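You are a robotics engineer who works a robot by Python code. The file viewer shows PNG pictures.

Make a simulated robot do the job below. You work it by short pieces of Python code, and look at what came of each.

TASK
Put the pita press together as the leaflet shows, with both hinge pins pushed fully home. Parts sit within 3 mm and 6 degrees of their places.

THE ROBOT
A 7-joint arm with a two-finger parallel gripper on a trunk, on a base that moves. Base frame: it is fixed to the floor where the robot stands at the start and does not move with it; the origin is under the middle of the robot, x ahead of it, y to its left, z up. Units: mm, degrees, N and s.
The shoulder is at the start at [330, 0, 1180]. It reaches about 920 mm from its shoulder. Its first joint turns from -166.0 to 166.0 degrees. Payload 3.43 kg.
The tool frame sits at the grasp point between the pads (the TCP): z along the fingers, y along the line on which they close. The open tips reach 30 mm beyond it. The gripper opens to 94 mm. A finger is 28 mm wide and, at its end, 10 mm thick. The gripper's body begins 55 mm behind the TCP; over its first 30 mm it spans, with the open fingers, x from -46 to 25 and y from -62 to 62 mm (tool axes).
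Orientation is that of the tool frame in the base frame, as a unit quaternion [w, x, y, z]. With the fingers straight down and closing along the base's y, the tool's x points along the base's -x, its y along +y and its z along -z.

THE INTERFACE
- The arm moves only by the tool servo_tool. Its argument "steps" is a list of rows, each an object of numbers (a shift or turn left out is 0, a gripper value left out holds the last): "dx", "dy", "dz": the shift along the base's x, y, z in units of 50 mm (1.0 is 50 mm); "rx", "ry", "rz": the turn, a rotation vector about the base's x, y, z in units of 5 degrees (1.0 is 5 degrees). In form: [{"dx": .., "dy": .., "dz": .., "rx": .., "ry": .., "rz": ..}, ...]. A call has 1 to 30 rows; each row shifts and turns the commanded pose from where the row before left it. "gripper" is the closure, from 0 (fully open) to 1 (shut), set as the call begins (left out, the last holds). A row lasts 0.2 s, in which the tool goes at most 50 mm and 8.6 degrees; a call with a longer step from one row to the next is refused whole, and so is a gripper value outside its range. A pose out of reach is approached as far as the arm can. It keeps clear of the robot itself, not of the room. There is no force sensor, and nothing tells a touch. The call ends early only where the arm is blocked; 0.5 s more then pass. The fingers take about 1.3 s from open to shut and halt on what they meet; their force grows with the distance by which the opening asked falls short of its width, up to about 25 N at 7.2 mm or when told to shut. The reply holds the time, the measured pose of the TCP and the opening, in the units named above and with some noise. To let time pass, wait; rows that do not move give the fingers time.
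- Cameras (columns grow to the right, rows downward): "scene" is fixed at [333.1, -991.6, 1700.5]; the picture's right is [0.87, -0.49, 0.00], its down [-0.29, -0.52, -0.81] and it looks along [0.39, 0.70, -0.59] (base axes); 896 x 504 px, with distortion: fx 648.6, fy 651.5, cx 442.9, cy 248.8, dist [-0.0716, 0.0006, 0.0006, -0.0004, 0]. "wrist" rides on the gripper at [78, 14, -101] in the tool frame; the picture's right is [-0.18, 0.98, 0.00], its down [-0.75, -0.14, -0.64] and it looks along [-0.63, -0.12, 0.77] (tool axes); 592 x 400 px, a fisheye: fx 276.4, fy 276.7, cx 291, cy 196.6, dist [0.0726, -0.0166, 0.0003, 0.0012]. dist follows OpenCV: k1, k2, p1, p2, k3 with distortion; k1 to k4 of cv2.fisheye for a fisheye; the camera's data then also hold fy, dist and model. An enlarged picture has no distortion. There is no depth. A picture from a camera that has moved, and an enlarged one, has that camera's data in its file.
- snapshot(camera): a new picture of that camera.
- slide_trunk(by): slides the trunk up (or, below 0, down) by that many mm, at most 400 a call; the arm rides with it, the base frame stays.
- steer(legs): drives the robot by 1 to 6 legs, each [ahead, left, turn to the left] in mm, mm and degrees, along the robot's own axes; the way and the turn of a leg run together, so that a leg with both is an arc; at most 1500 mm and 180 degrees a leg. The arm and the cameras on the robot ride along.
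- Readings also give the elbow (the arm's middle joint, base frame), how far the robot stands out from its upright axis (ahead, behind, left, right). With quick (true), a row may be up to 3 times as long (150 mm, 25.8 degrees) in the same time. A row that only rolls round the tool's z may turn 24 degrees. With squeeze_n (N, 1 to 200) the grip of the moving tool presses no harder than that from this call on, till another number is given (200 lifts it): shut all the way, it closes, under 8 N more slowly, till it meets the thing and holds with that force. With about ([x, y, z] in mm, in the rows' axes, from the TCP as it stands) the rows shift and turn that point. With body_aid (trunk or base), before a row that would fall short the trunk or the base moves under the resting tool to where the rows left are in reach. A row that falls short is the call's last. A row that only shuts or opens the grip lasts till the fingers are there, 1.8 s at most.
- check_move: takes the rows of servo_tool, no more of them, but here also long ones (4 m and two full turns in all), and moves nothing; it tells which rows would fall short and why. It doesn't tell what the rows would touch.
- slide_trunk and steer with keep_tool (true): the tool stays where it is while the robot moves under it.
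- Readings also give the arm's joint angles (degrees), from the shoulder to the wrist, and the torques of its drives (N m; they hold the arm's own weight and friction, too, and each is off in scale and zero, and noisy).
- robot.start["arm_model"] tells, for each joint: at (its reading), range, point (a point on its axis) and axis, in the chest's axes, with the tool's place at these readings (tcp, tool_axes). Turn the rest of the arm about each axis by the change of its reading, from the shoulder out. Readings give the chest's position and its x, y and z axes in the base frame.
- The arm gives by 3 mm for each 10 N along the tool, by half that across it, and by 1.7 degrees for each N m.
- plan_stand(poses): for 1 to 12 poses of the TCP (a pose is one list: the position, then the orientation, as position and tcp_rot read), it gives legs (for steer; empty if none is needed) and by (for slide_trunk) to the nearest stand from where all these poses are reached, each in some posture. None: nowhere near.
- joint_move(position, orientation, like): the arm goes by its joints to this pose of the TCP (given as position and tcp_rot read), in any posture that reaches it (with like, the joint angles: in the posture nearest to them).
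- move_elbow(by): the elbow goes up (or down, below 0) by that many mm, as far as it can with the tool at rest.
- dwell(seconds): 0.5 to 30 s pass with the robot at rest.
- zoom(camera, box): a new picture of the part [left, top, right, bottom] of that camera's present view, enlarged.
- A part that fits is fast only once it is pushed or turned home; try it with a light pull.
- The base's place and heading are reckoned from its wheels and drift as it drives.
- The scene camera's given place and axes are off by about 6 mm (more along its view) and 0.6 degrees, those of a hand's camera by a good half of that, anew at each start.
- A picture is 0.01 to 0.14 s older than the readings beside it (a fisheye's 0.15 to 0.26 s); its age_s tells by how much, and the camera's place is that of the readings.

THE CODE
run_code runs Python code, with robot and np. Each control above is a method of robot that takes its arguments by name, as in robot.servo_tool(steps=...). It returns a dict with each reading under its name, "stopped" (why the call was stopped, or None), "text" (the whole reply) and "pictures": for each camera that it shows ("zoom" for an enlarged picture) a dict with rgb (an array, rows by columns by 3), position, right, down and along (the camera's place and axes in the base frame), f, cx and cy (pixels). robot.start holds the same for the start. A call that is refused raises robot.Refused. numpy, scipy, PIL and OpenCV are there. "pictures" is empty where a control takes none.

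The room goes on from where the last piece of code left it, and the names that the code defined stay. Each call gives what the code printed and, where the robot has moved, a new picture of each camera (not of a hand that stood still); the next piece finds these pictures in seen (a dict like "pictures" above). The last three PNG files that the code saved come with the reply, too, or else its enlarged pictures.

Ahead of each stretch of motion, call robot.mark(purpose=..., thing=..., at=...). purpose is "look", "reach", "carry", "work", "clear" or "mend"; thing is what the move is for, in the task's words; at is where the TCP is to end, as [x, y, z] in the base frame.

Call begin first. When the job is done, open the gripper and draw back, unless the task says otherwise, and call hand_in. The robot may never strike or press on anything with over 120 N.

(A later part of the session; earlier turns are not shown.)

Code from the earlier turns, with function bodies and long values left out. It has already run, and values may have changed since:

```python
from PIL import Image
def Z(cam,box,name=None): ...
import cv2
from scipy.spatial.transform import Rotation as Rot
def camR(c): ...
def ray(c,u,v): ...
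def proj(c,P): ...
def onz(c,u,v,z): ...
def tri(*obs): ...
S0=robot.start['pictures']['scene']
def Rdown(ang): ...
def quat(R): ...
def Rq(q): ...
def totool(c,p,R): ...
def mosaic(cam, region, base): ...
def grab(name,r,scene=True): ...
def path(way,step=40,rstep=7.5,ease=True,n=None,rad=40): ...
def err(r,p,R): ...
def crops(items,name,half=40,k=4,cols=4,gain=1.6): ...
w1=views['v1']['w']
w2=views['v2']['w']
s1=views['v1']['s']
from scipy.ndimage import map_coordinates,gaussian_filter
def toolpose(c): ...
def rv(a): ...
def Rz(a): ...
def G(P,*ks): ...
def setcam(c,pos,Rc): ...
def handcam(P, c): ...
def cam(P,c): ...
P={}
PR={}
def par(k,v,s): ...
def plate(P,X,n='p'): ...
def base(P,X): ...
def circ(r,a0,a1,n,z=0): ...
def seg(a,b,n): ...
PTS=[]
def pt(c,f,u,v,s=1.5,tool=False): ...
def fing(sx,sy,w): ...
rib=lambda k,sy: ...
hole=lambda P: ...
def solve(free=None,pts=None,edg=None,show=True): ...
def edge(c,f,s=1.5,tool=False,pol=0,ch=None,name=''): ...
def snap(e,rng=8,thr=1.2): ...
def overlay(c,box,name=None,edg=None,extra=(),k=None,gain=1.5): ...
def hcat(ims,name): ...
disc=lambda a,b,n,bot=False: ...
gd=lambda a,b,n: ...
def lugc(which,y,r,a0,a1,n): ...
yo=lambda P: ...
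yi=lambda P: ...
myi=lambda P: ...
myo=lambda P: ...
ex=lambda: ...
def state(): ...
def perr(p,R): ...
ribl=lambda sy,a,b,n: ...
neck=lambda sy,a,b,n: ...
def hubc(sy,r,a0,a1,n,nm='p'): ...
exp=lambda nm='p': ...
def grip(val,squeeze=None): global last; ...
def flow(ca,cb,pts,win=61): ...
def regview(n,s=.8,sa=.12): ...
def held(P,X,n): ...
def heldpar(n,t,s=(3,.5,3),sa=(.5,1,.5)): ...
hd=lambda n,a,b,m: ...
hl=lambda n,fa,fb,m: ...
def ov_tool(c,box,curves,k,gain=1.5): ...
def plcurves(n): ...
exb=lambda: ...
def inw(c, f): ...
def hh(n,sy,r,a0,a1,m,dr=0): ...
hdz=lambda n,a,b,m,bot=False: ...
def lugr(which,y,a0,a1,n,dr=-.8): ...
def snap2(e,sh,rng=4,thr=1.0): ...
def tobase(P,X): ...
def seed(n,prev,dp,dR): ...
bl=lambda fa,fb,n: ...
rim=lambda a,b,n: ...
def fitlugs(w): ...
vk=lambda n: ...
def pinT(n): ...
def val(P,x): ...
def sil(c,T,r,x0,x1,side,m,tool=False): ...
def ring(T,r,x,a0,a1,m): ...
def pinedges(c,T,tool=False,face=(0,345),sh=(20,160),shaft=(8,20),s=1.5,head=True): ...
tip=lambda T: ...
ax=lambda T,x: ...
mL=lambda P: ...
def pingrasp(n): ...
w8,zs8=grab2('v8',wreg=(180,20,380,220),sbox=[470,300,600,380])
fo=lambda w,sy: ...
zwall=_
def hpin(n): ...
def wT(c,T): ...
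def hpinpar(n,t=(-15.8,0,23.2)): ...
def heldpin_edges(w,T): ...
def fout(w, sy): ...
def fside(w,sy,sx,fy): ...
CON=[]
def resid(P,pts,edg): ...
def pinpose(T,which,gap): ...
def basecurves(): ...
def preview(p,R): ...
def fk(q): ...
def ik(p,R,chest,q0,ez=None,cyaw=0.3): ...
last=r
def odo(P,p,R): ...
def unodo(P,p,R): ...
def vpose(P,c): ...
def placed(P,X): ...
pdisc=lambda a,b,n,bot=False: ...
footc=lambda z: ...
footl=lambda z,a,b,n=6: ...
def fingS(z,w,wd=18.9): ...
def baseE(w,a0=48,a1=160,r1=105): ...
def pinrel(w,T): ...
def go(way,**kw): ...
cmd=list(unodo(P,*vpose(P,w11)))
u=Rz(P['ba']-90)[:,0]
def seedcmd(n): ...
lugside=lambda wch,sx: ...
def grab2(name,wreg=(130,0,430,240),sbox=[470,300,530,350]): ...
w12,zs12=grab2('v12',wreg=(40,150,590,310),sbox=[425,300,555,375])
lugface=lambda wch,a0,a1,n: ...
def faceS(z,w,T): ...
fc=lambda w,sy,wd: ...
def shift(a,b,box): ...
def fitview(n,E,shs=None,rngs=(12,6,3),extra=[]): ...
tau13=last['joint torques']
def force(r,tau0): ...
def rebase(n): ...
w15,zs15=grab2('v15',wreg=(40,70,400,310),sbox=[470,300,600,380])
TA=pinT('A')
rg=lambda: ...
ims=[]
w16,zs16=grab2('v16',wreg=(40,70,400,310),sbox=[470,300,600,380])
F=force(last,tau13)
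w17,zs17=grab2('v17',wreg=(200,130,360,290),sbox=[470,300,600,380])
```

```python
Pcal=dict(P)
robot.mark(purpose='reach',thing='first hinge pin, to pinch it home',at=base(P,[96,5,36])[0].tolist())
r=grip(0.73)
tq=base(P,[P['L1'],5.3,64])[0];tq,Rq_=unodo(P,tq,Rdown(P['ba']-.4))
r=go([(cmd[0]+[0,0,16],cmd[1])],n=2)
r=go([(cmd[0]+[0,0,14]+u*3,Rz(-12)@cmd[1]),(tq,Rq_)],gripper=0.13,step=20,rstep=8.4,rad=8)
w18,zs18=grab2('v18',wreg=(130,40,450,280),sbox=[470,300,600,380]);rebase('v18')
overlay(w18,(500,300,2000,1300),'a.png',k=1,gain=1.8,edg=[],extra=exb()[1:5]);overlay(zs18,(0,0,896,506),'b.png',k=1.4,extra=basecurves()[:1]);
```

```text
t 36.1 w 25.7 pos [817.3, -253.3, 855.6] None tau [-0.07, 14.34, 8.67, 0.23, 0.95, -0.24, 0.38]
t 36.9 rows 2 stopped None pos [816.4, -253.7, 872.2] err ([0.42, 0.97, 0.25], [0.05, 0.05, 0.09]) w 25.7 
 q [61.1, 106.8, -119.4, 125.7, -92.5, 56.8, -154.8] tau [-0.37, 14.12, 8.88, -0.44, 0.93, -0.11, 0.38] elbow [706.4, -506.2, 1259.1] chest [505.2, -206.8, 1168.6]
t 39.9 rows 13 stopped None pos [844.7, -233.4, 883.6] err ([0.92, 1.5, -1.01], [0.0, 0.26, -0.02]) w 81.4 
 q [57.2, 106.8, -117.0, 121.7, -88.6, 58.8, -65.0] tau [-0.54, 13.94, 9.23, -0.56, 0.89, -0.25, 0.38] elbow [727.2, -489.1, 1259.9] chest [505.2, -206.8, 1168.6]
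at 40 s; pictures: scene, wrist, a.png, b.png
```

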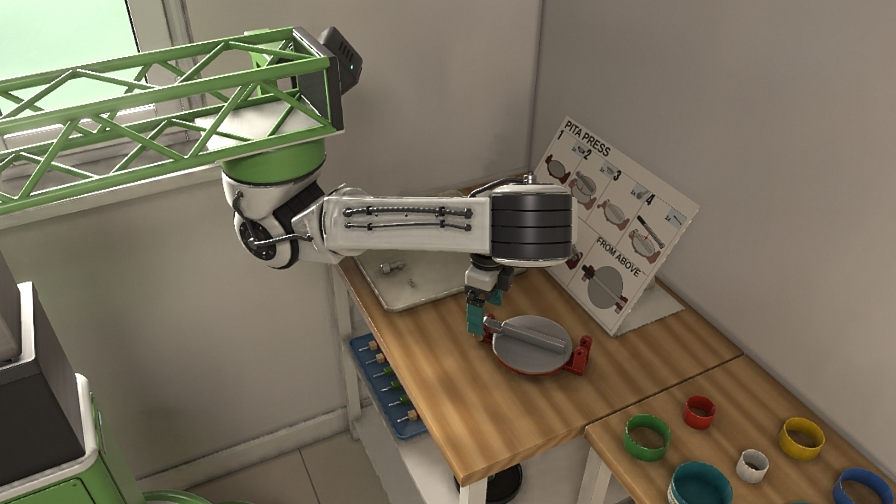

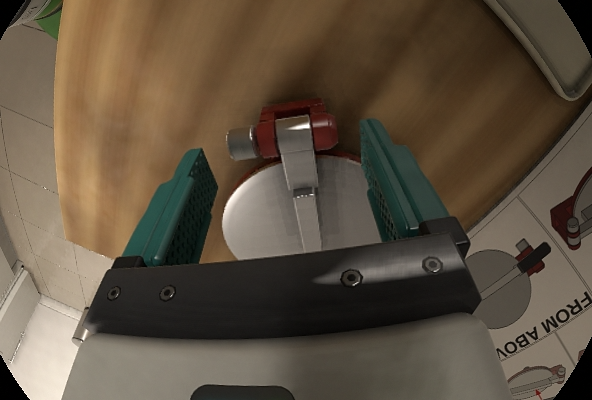

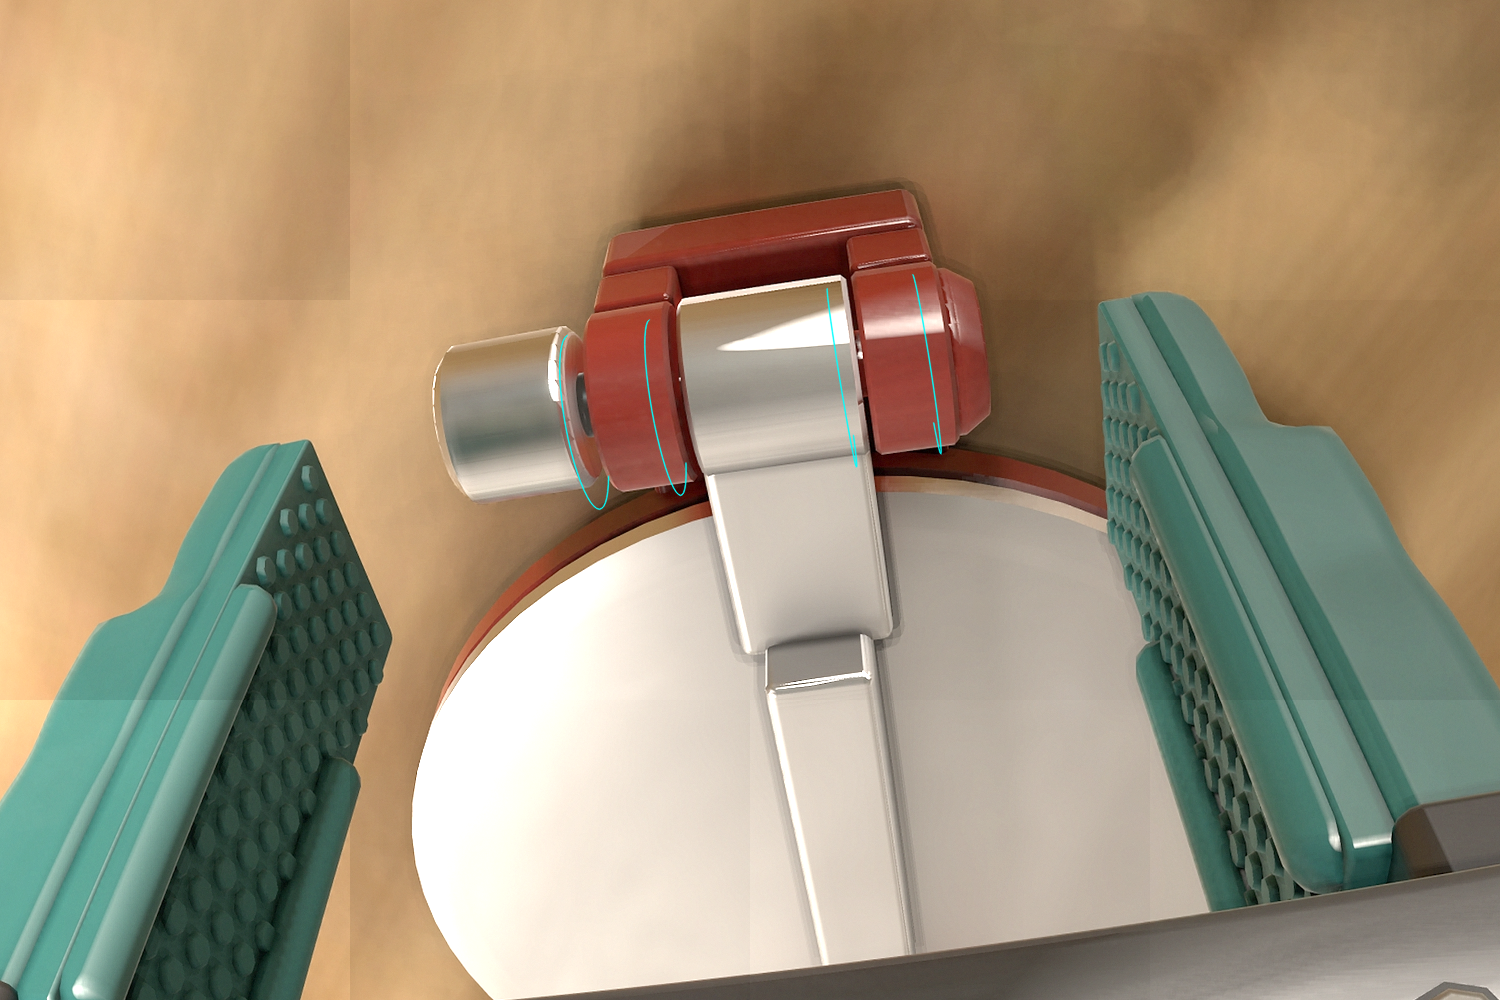

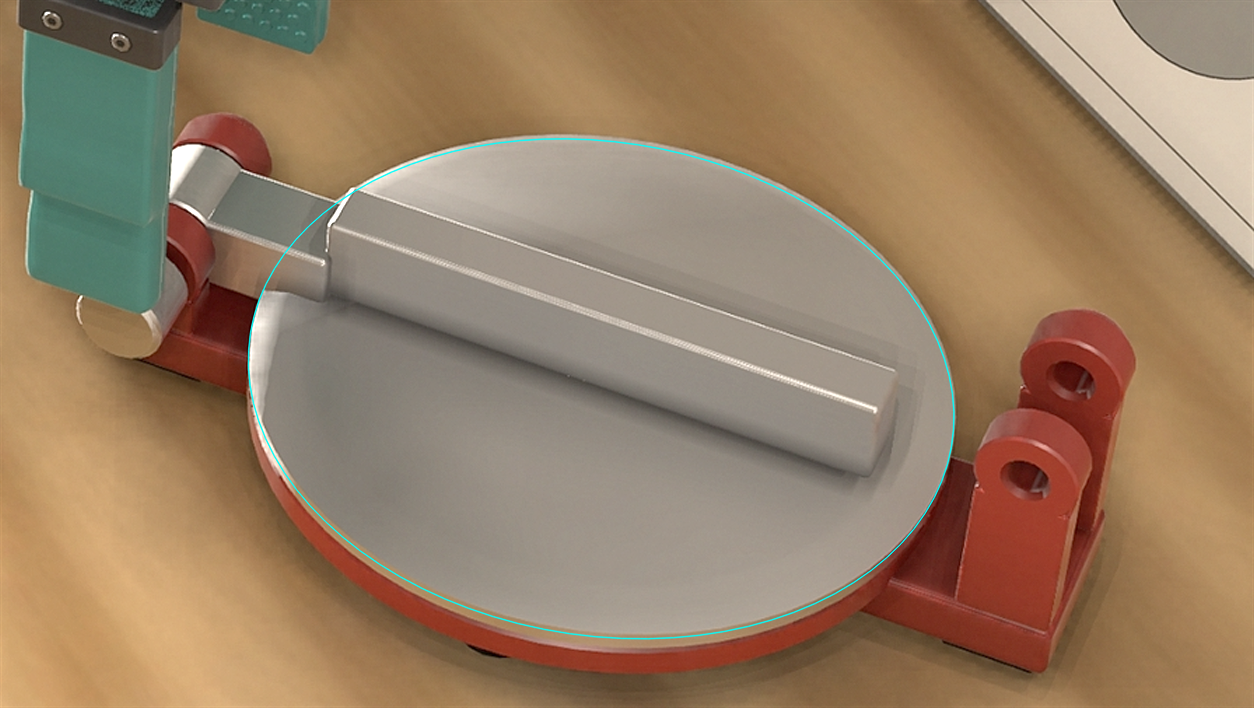

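```python
for k in('bx','by'):PR[k]=(P[k],2)
PR['ba']=(P['ba'],1)
CON.clear()
def sceneBase(z,low=True):
    E=[edge(z,rim(50,150,24),ch='red'),edge(z,lugc(2,yo,'hr',0,345,16),s=2),edge(z,lugc(2,myi,'hr',0,345,16),s=2),edge(z,footl('fzb',-103,-80),ch='red'),edge(z,pdisc(175,330,30))]
    return E
E18=sceneBase(zs18)+[edge(w18,pdisc(20,100,20)),edge(w18,pdisc(-32,-12,8)),edge(w18,rim(15,40,8),ch='red'),edge(w18,rim(-25,-10,6),ch='red'),edge(w18,lugr(1,yo,60,150,10)),edge(w18,lugr(1,myi,40,150,10))]
for e in E18[:5]:snap2(e,(0,-1),4)
for e in E18[5:]:snap2(e,(20,-12),7)
fr=vk('v18')+['bx','by','ba']
solve(free=fr,pts=PTS[:1],edg=E18,show=False)
for e in E18:snap(e,3,1.)
solve(free=fr,pts=PTS[:1],edg=E18)
p,R=vpose(P,w18);print(tobase(P,p),np.degrees(Rot.from_matrix(R@Rdown(P['ba']).T).as_rotvec()))
def seatpin(wch,gap): return lambda P:(base(P,[P['L1'] if wch==1 else -P['L2'],P['yo']+gap,P['H%d'%wch]])[0],Rz(P['ba']-90))
ex=[ring(seatpin(1,2),8.5,mL,0,360,30)(P),ring(seatpin(1,2),9.2,.67,0,360,30)(P),lugc(1,lambda P:-25,8,0,180,20)(P)]
overlay(w18,(880,450,1550,900),'a.png',k=2.2,gain=1.8,edg=E18,extra=ex);
```

```text
rms 0.66 bx=903.50(0.09) by=-309.98(0.09) ba=124.87(0.08)
[[98.12  5.96 65.3 ]] [-0.04  0.45 -0.85]
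at 40 s; pictures: a.png
```

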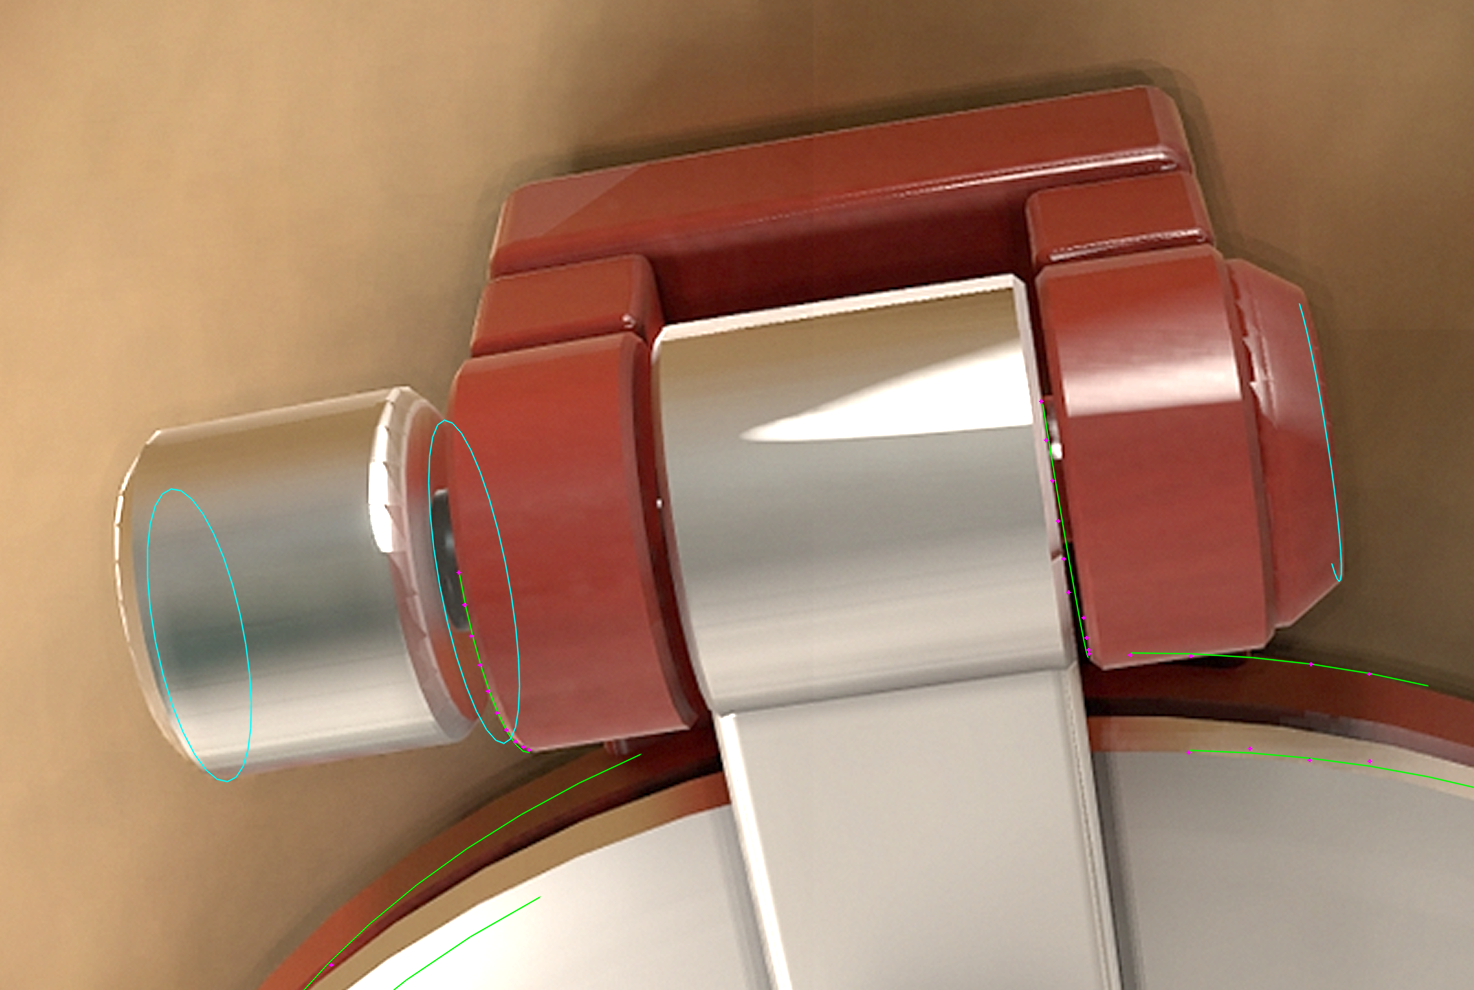

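```python
for k in('bx','by','ba'):P[k]=Pcal[k]
rebase('v18')
def cylsil(w,wch,side,y0,y1,n=5):
    T=lambda P:(base(P,[P['L1'] if wch==1 else -P['L2'],0,P['H%d'%wch]])[0],Rz(P['ba']+90))
    return edge(w,sil(w,T,'lr',y0,y1,side,n))
E18w=[edge(w18,lugr(1,yo,60,150,10)),cylsil(w18,1,1,12.5,19),cylsil(w18,1,-1,12.5,19),cylsil(w18,1,1,-19,-12.5),cylsil(w18,1,-1,-19,-12.5)]
E18d=[edge(w18,pdisc(20,100,20)),edge(w18,pdisc(-32,-12,8)),edge(w18,rim(15,40,8),ch='red'),edge(w18,rim(-25,-14,6),ch='red')]
for e in E18w:snap2(e,(22,-17),7)
solve(free=fr,pts=PTS[:1],edg=E18[:5]+E18w,show=False)
for rg in(8,4,3):
    for e in E18[:5]+E18w+E18d:snap(e,rg if e['c'] is w18 else 3,1.)
    solve(free=fr,pts=PTS[:1],edg=E18[:5]+E18w+E18d,show=rg==3)
p,R=vpose(P,w18);print(tobase(P,p),np.degrees(Rot.from_matrix(R@Rdown(P['ba']).T).as_rotvec()))
ex=[ring(seatpin(1,3.5),8.5,mL,0,360,30)(P),ring(seatpin(1,3.5),9.2,.67,0,360,30)(P),lugc(1,lambda P:-25,8,0,180,20)(P)]
overlay(w18,(880,450,1550,900),'a.png',k=2.2,gain=1.8,edg=E18w+E18d,extra=ex);
```

```text
rms 0.59 bx=903.79(0.09) by=-309.77(0.09) ba=124.08(0.08)
[[95.91  6.54 62.35]] [-0.21  0.29  0.79]
at 40 s; pictures: a.png
```

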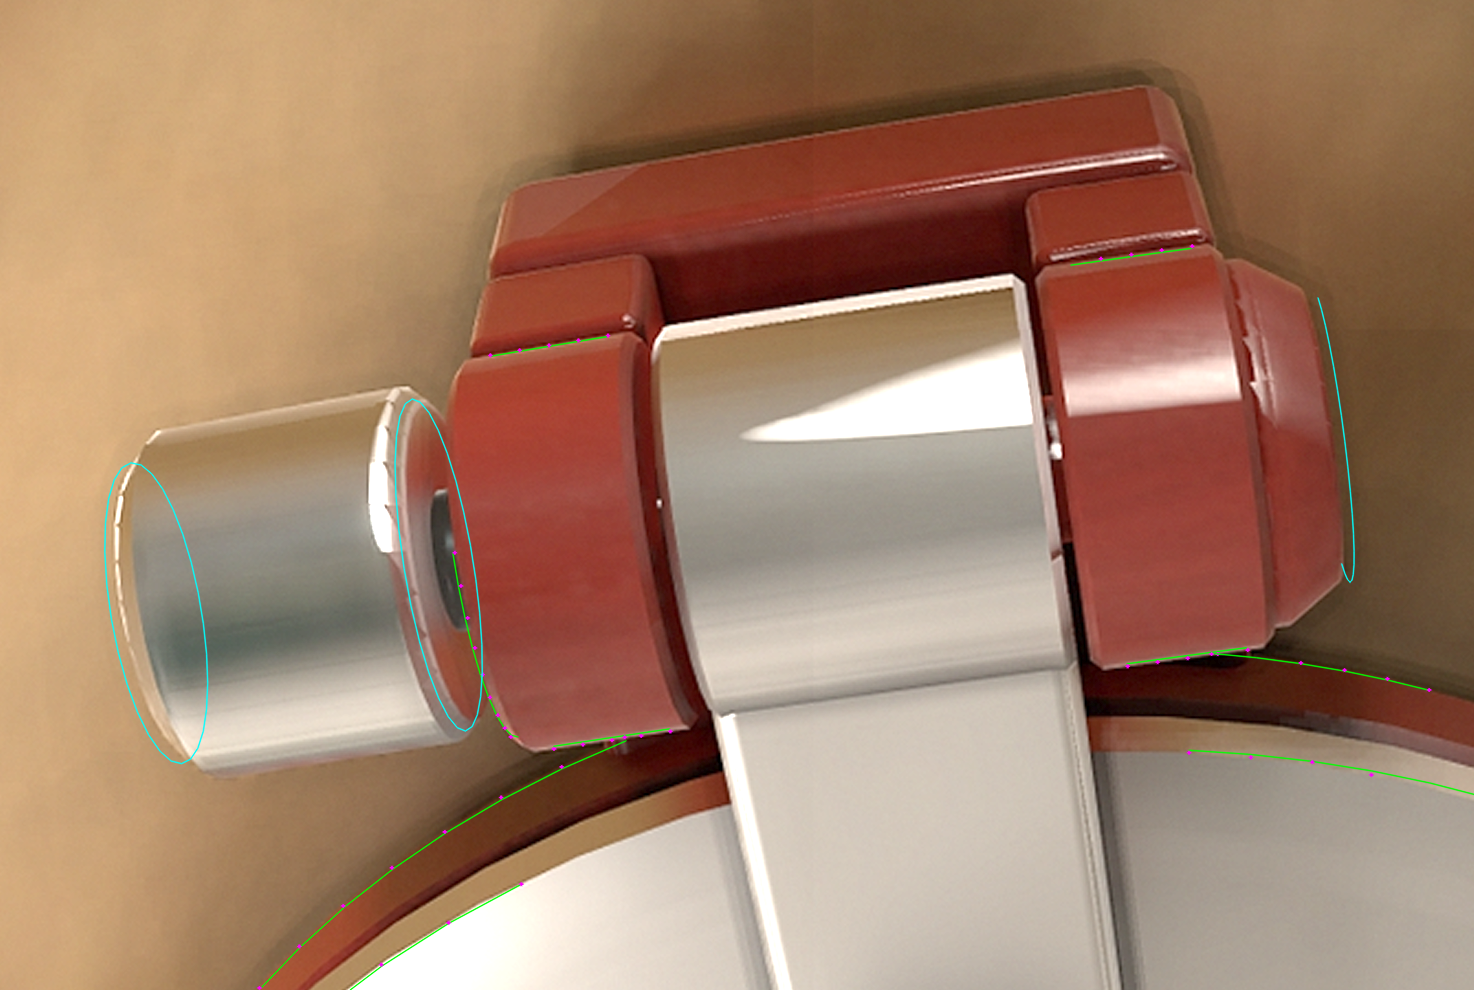

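```python
robot.mark(purpose='work',thing='first hinge pin',at=(cmd[0]+[0,0,-26.5]).tolist())
r=go([(cmd[0]+[0,0,-26.5],Rz(-.6)@cmd[1])],n=3)
r=grip(1.0)
w19,zs19=grab2('v19',wreg=(130,40,450,280),sbox=[470,300,600,380]);rebase('v19')
print('high fork moved px',shift(zs18,zs19,(660,200,840,500)),'plate',shift(zs18,zs19,(520,200,660,380)))
overlay(w19,(800,500,1650,1050),'a.png',k=1.8,gain=1.8,edg=[]);
```

```text
t 40.9 rows 3 stopped None pos [844.3, -234.2, 857.0] err ([0.52, 0.7, -1.11], [-0.2, 0.36, 0.33]) w 81.4 
 q [55.8, 104.0, -119.7, 120.3, -92.0, 57.7, -63.4] tau [-0.47, 15.05, 9.66, -0.47, 0.88, -0.26, 0.45] elbow [738.1, -492.1, 1241.6] chest [505.2, -206.8, 1168.6]
t 46.1 w 61.9 pos [844.2, -233.1, 859.4] None tau [-0.09, 14.74, 8.94, -0.27, 0.74, -0.25, 0.31]
high fork moved px [ 0.02 -0.03] plate [-0.   -0.08]
at 47 s; pictures: scene, wrist, a.png
```

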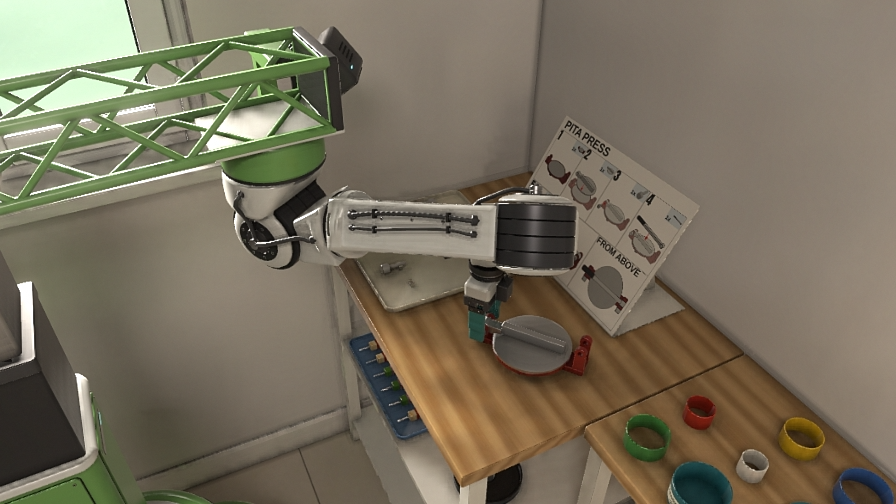

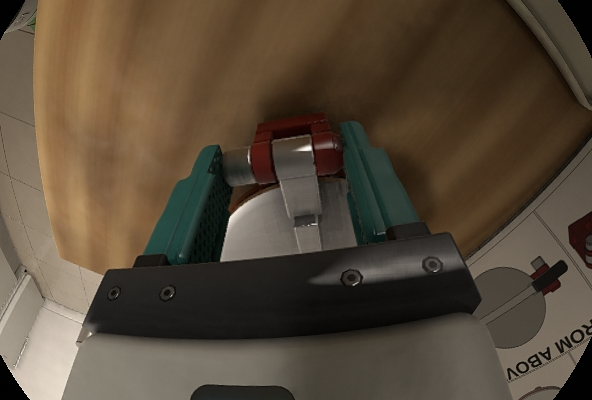

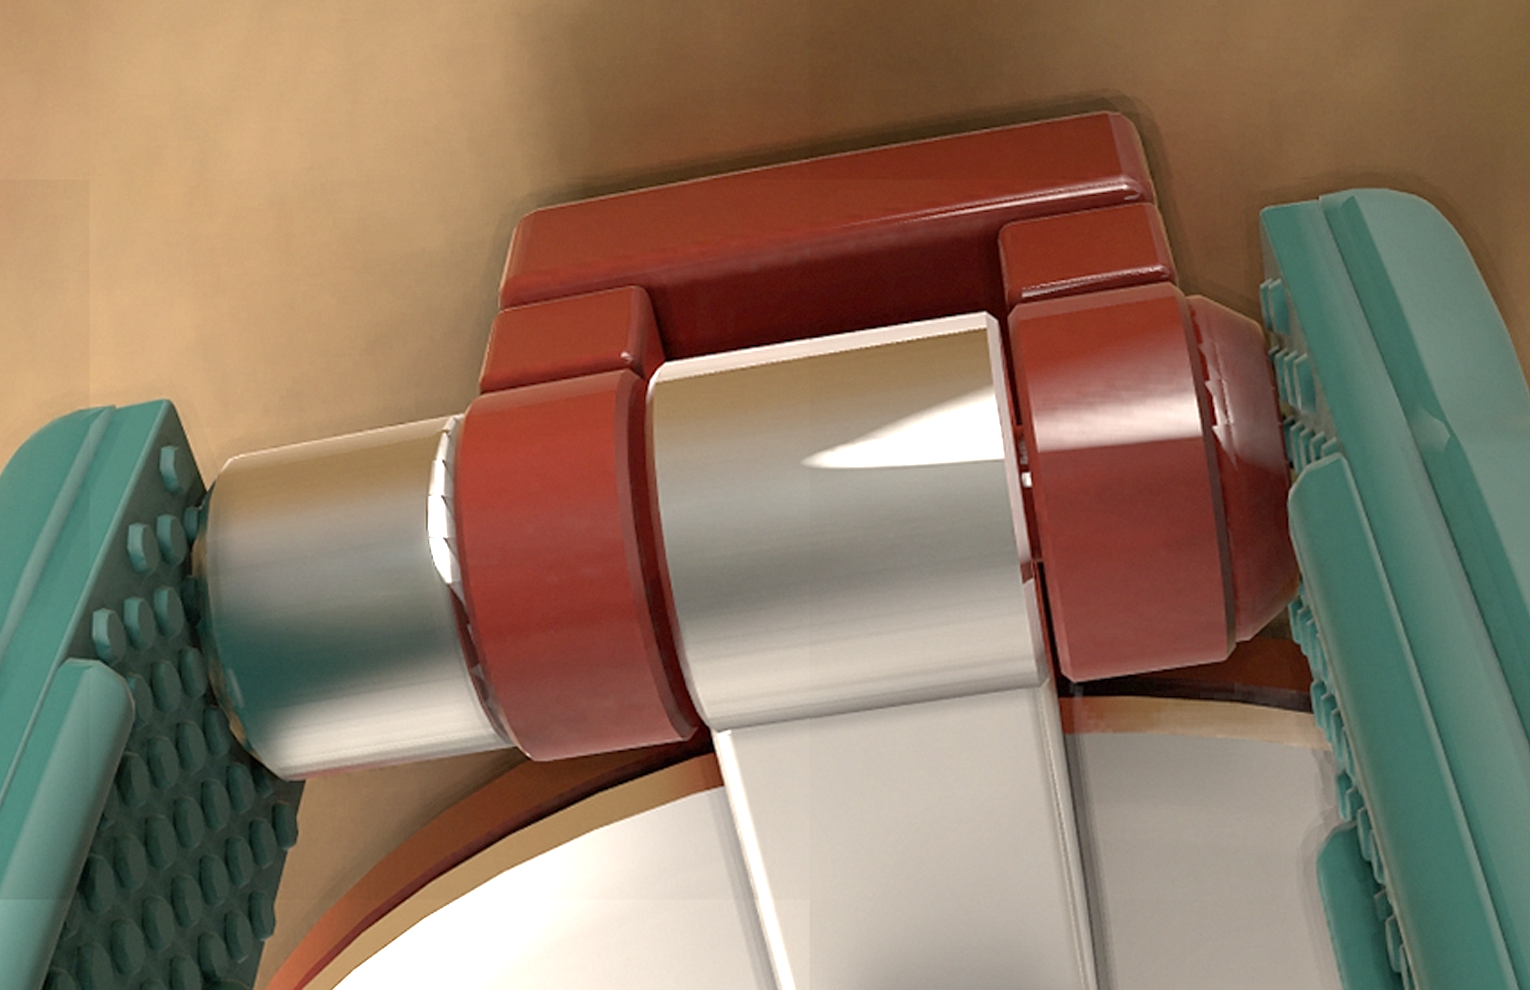

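```python
X=onz(cam(P,s1),496,127,814);print(X,onz(cam(P,s1),60,232,813))
par('lx',X[0],5);par('ly',X[1]+10,5);par('lz',814.2,.5);par('la',-3,3);par('lb',0,.6);par('lbw',7,.7);par('lbh',7,1.5);par('lhr',10,1);par('lh0',-160,10);par('lh1',-226,10);par('lo',0,.01)
levT=lambda P:(G(P,'lx','ly','lz'),Rz(P['la'])@rv([0,P['lb'],0]))
def tf(T,f):
    def h(P):
        o,R=T(P);return np.atleast_2d(f(P))@R.T+o
    return h
def lhub(T,sy,r,a0,a1,m,dr=0):
    a=np.radians(np.linspace(a0,a1,m))
    return tf(T,lambda P:np.c_[(val(P,r)+dr)*np.cos(a),np.full(m,sy*P['phw']),(val(P,r)+dr)*np.sin(a)])
lbar=lambda T,sy,sz,a,b,m:tf(T,lambda P:seg([a,sy*(P['lbw']-.3),sz*(P['lbh']-.3)],[b,sy*(P['lbw']-.3),sz*(P['lbh']-.3)],m))
def levcurves(T,c): return [lhub(T,s,'phr',0,360,30,-.8)(P) for s in(1,-1)]+[lhub(T,-1,'hr',0,360,30)(P)]+[lbar(T,a,b,-160,-10,20)(P) for a in(1,-1) for b in(1,-1)]+[ring(T,'lhr',x,0,360,30)(P) for x in('lh0','lh1')]
overlay(s1,(20,60,560,280),'a.png',k=2.8,edg=[],extra=levcurves(levT,s1))
hcat([overlay(w1,(1580,0,1780,760),k=1.3,edg=[],extra=levcurves(levT,w1)),overlay(w2,(0,0,600,400),k=1.5,edg=[],extra=levcurves(levT,w2))],'b.png')
overlay(w12,(2200,1300,2750,1550),'c.png',k=2,edg=[],extra=levcurves(levT,w12));
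```

```text
[975.31 212.02 814.  ] [749.19 232.74 813.  ]
at 47 s; pictures: a.png, b.png, c.png
```

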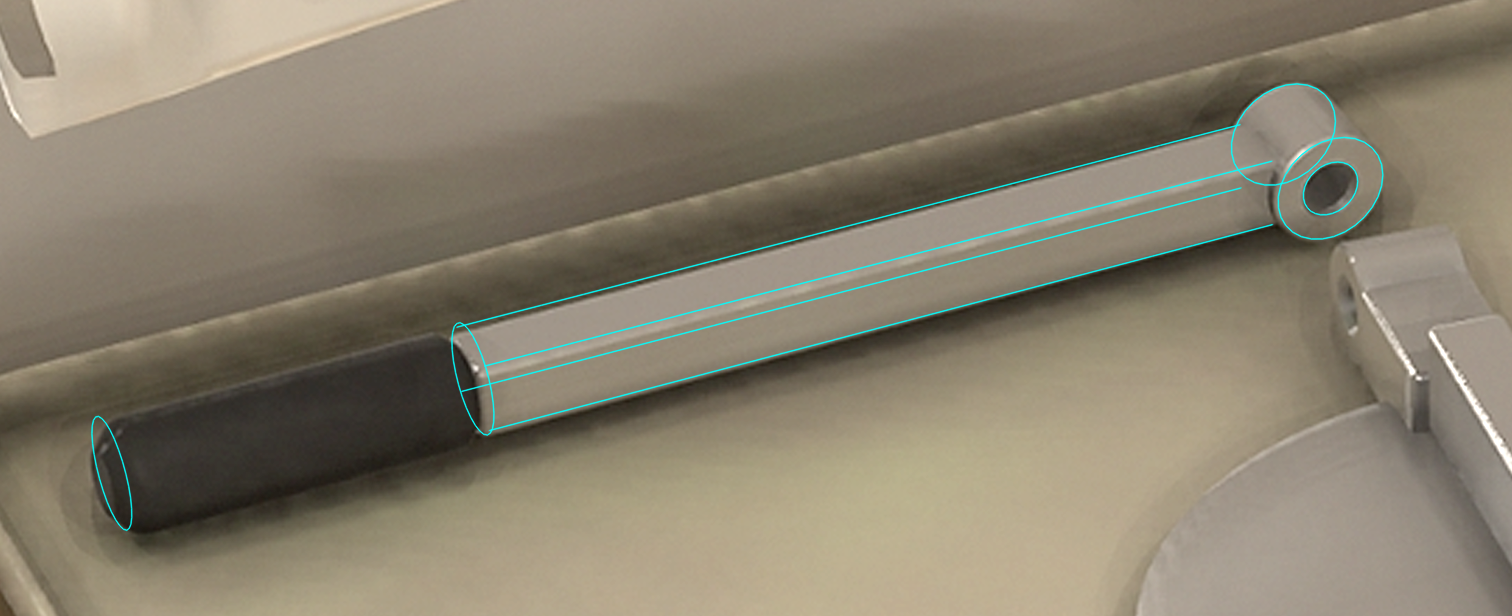

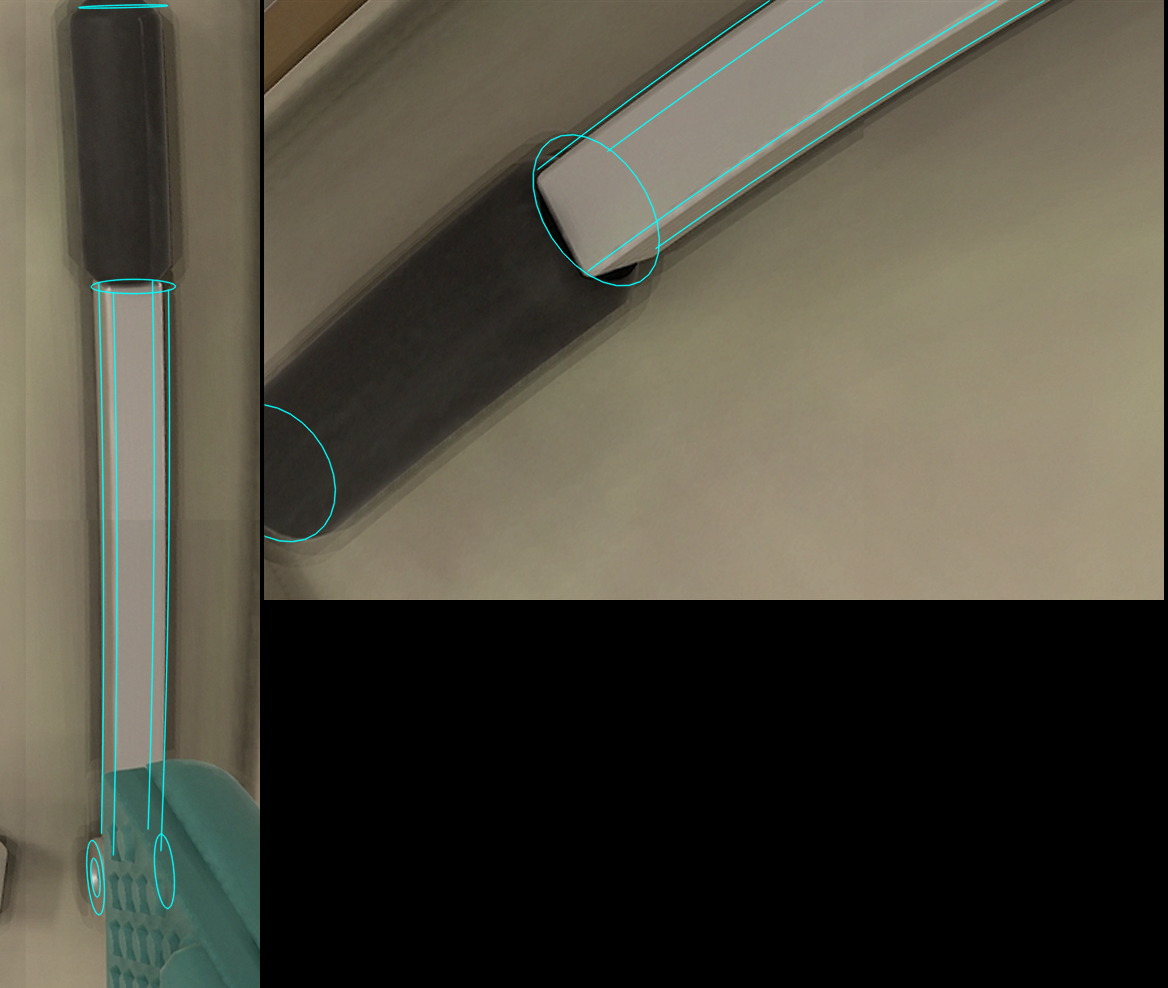

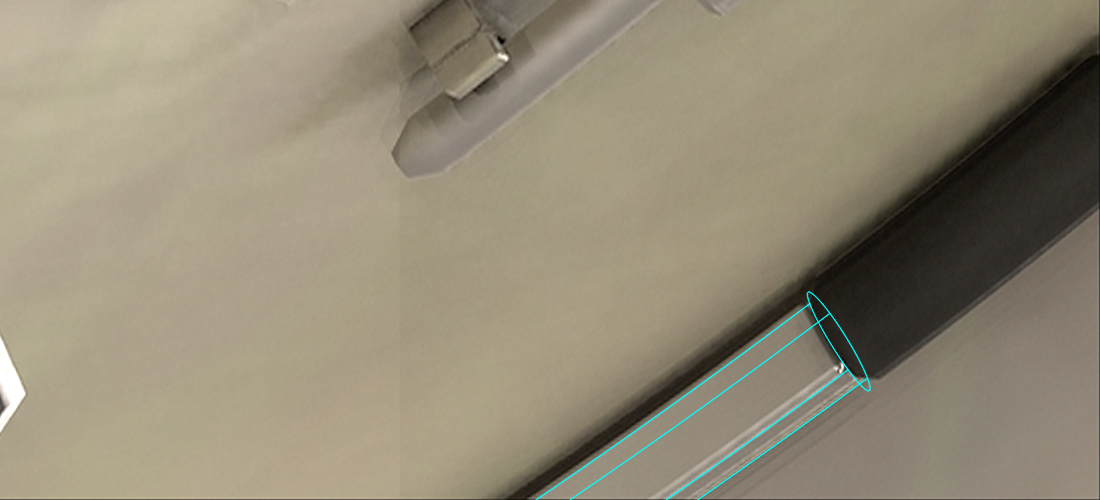

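```python
P['la']=-2.6
EL=[edge(s1,lbar(levT,1,1,-155,-15,14)),edge(s1,lbar(levT,-1,-1,-155,-15,14)),edge(s1,lhub(levT,-1,'hr',0,345,16)),edge(s1,lhub(levT,-1,'phr',-120,30,12,-.4)),
    edge(w1,lbar(levT,1,1,-155,-40,14)),edge(w1,lbar(levT,-1,-1,-155,-40,14)),edge(w2,lbar(levT,1,1,-155,-120,8)),edge(w2,lbar(levT,-1,-1,-155,-120,8))]
EL+=[edge(c,sil(c,levT,'lhr',-215,-168,sd,6)) for c in(s1,w1,w2) for sd in(1,-1)]
lk=['lx','ly','lz','la','lb','lbw','lbh','lhr']
for rg in(4,3,3):
    for e in EL:snap(e,rg,1.)
    solve(free=lk,pts=PTS[:1],edg=EL,show=rg==3)
for p_ in[(200,478),(300,447),(347,430)]: print('skirting foot',onz(cam(P,S0),*p_,0))
for p_ in[(316,226),(530,171)]: print('table',onz(cam(P,S0),*p_,800))
overlay(s1,(20,60,560,280),'a.png',k=2.8,edg=EL)
zz=Z('scene',[150,400,360,504],'b.png')
```

```text
rms 0.59 lx=974.91(0.26) ly=222.10(0.23) lz=814.29(0.26) la=-2.74(0.10) lb=-0.36(0.12) lbw=7.05(0.09) lbh=6.74(0.21) lhr=10.13(0.10)
rms 0.53 lx=974.79(0.25) ly=221.85(0.21) lz=814.43(0.25) la=-2.88(0.08) lb=-0.44(0.12) lbw=7.07(0.09) lbh=6.71(0.21) lhr=10.34(0.08)
skirting foot [241.76 345.41  -0.  ]
skirting foot [546.69 310.29   0.  ]
skirting foot [701.47 300.93   0.  ]
table [689.79 288.92 800.  ]
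table [1301.79  258.07  800.  ]
at 49 s; pictures: a.png, b.png
```

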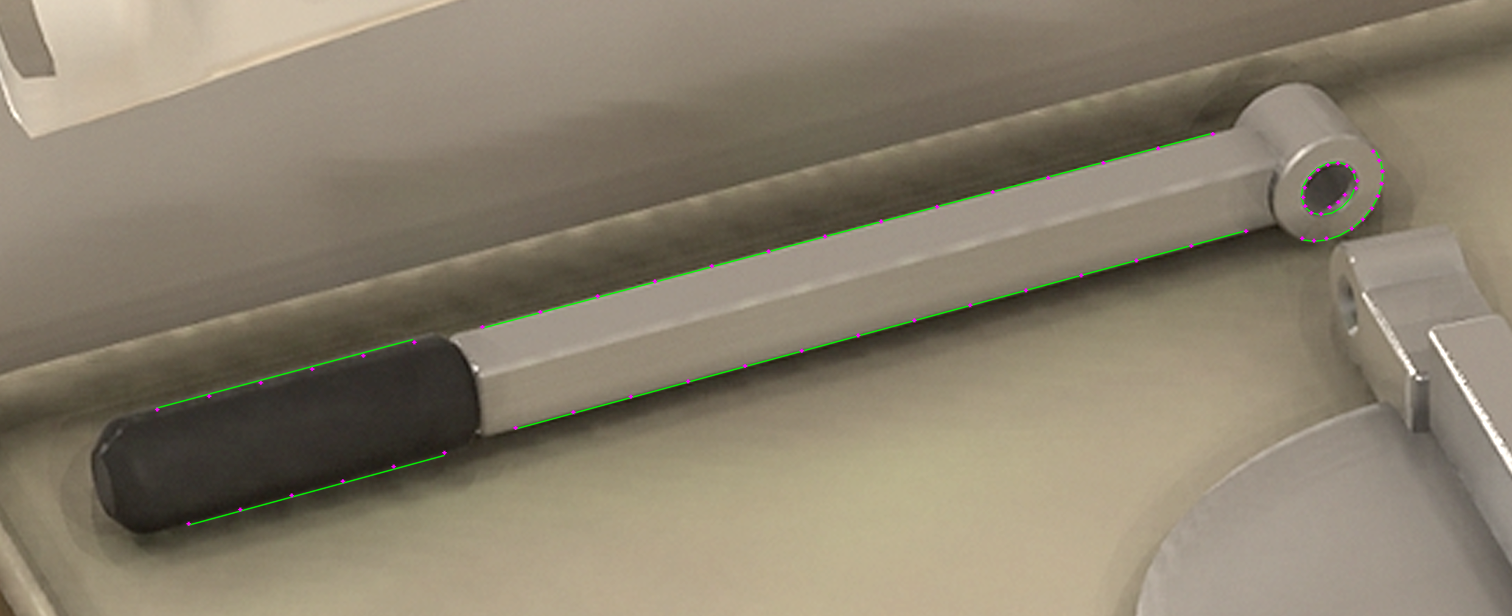

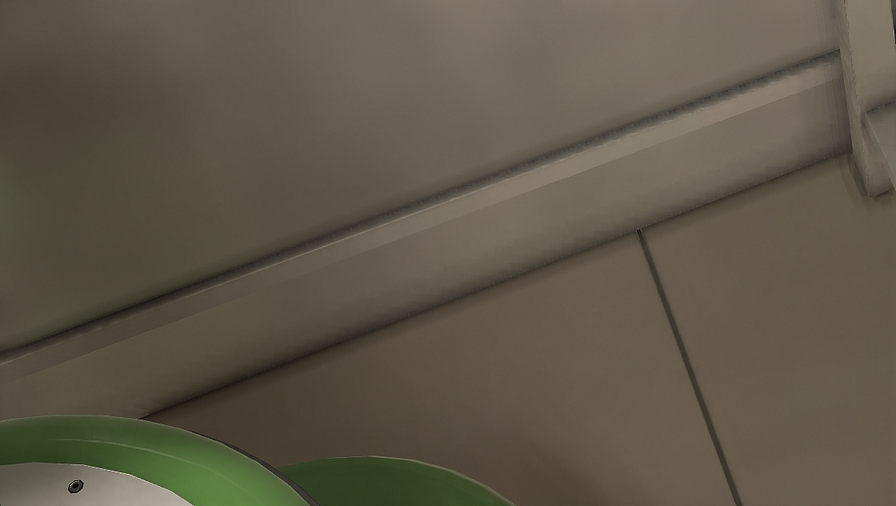

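```python
for p_ in[(150,415),(640,229),(848,152)]: print('skirting foot',onz(cam(P,zz),*p_,0))
zwall['vn']='v8';c1=cam(P,zwall);zc=Z('scene',[490,60,590,160]);c2=cam(P,zc)
g=cv2.cvtColor(zc['rgb'],cv2.COLOR_RGB2GRAY).astype(float);row=gaussian_filter(g[95:105].mean(0),1.5);uc=300+np.argmin(row[300:600]);print(uc)
for pw in[(440,466),(500,573)]:
    d1=ray(c1,*pw);d2=ray(c2,uc,100);t=np.linalg.solve(np.c_[d1[:2],-d2[:2]],(c2['position']-c1['position'])[:2]);print('corner',c1['position']+t[0]*d1)
gL=tf(levT,lambda P:[-63,0,0])(P)[0]+[0,0,24.3];gL,RL=unodo(P,gL,Rdown(P['la']));print(gL)
way=[(cmd[0]+[0,0,45],cmd[1]),(np.array([885,20,935]),Rdown(58)),(gL+[0,-12,70],RL),(gL+[0,0,30],RL)]
rows=path([tuple(cmd)]+way,step=40,rstep=8,rad=30);print(len(rows),robot.check_move(steps=rows)['text'])
Image.fromarray(zc['rgb']).save('a.png')
```

```text
skirting foot [190.23 325.6    0.  ]
skirting foot [542.59 308.34   0.  ]
skirting foot [706.14 298.58   0.  ]
428
corner [1321.13  292.05 1038.97]
corner [1314.92  284.01 1100.36]
[909.84 224.82 838.25]
21 every row is in reach
at 51 s; pictures: scene, wrist, a.png
```

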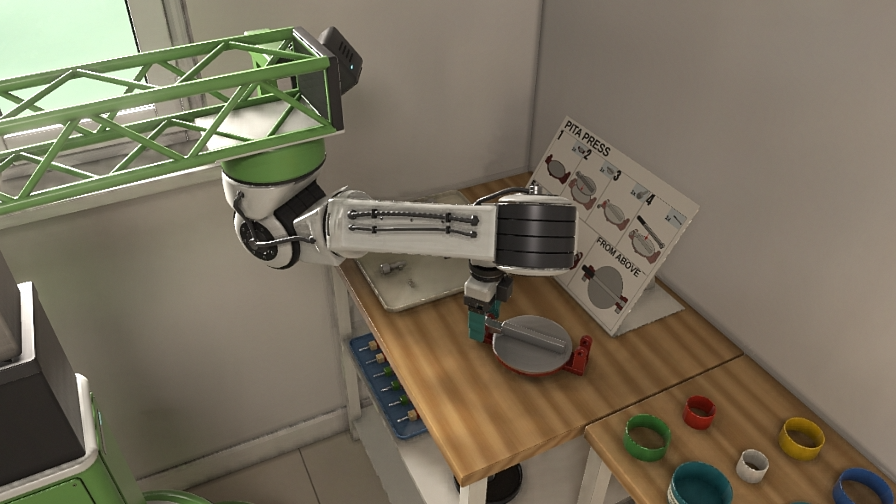

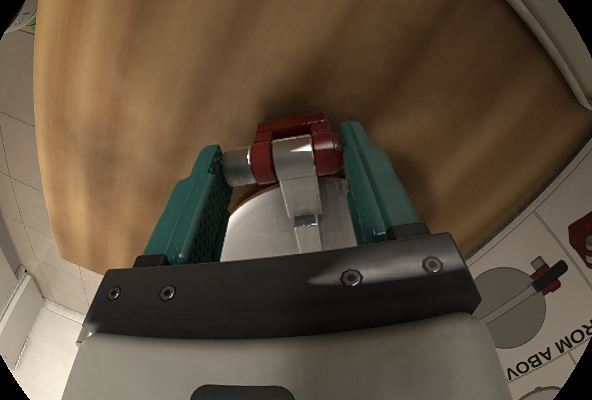

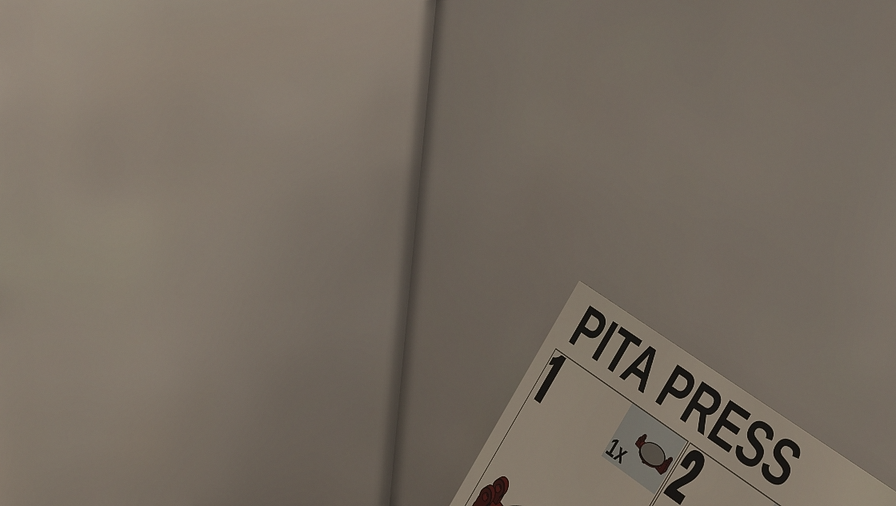

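```python
robot.mark(purpose='clear',thing='first hinge pin',at=(cmd[0]+[0,0,36]).tolist())
r=grip(0.2)
r=go([(cmd[0]+[0,0,36],cmd[1])],n=3)
robot.mark(purpose='reach',thing='lever',at=gL.tolist())
r=go([(np.array([885,20,930]),Rdown(58)),(gL+[0,-12,65],RL),(gL+[0,0,28],RL)],gripper=0.6,step=40,rstep=8,rad=30)
w20,zs20=grab2('v20',wreg=(160,0,400,260),sbox=[470,300,600,380]);rebase('v20')
overlay(w20,(600,0,1800,1300),'a.png',k=.9,gain=1.8,edg=[],extra=levcurves(levT,w20));overlay(zs20,(0,0,896,506),'b.png',k=1.4);
```

```text
t 52.0 w 75.6 pos [844.0, -234.3, 857.5] None tau [-0.65, 14.39, 9.13, -0.34, 1.0, -0.13, 0.31]
t 53.1 rows 3 stopped None pos [843.7, -234.6, 895.0] err ([-0.08, 0.3, 0.89], [0.11, 0.2, 0.17]) w 75.6 
 q [57.9, 107.8, -115.8, 122.3, -87.4, 59.1, -65.0] tau [0.23, 14.17, 8.88, -0.84, 0.88, -0.32, 0.34] elbow [725.5, -490.8, 1265.7] chest [505.2, -206.8, 1168.6]
t 58.1 rows 19 stopped None pos [908.8, 226.8, 867.8] err ([-1.04, 1.98, 1.55], [0.12, 0.11, 0.13]) w 37.5 
 q [-15.2, 96.5, -119.7, 65.3, -70.2, 66.3, 76.8] tau [-0.47, 22.3, 9.51, -3.26, 1.0, -0.13, 0.36] elbow [854.1, -80.0, 1192.9] chest [505.2, -206.6, 1168.6]
at 58 s; pictures: scene, wrist, a.png, b.png
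```

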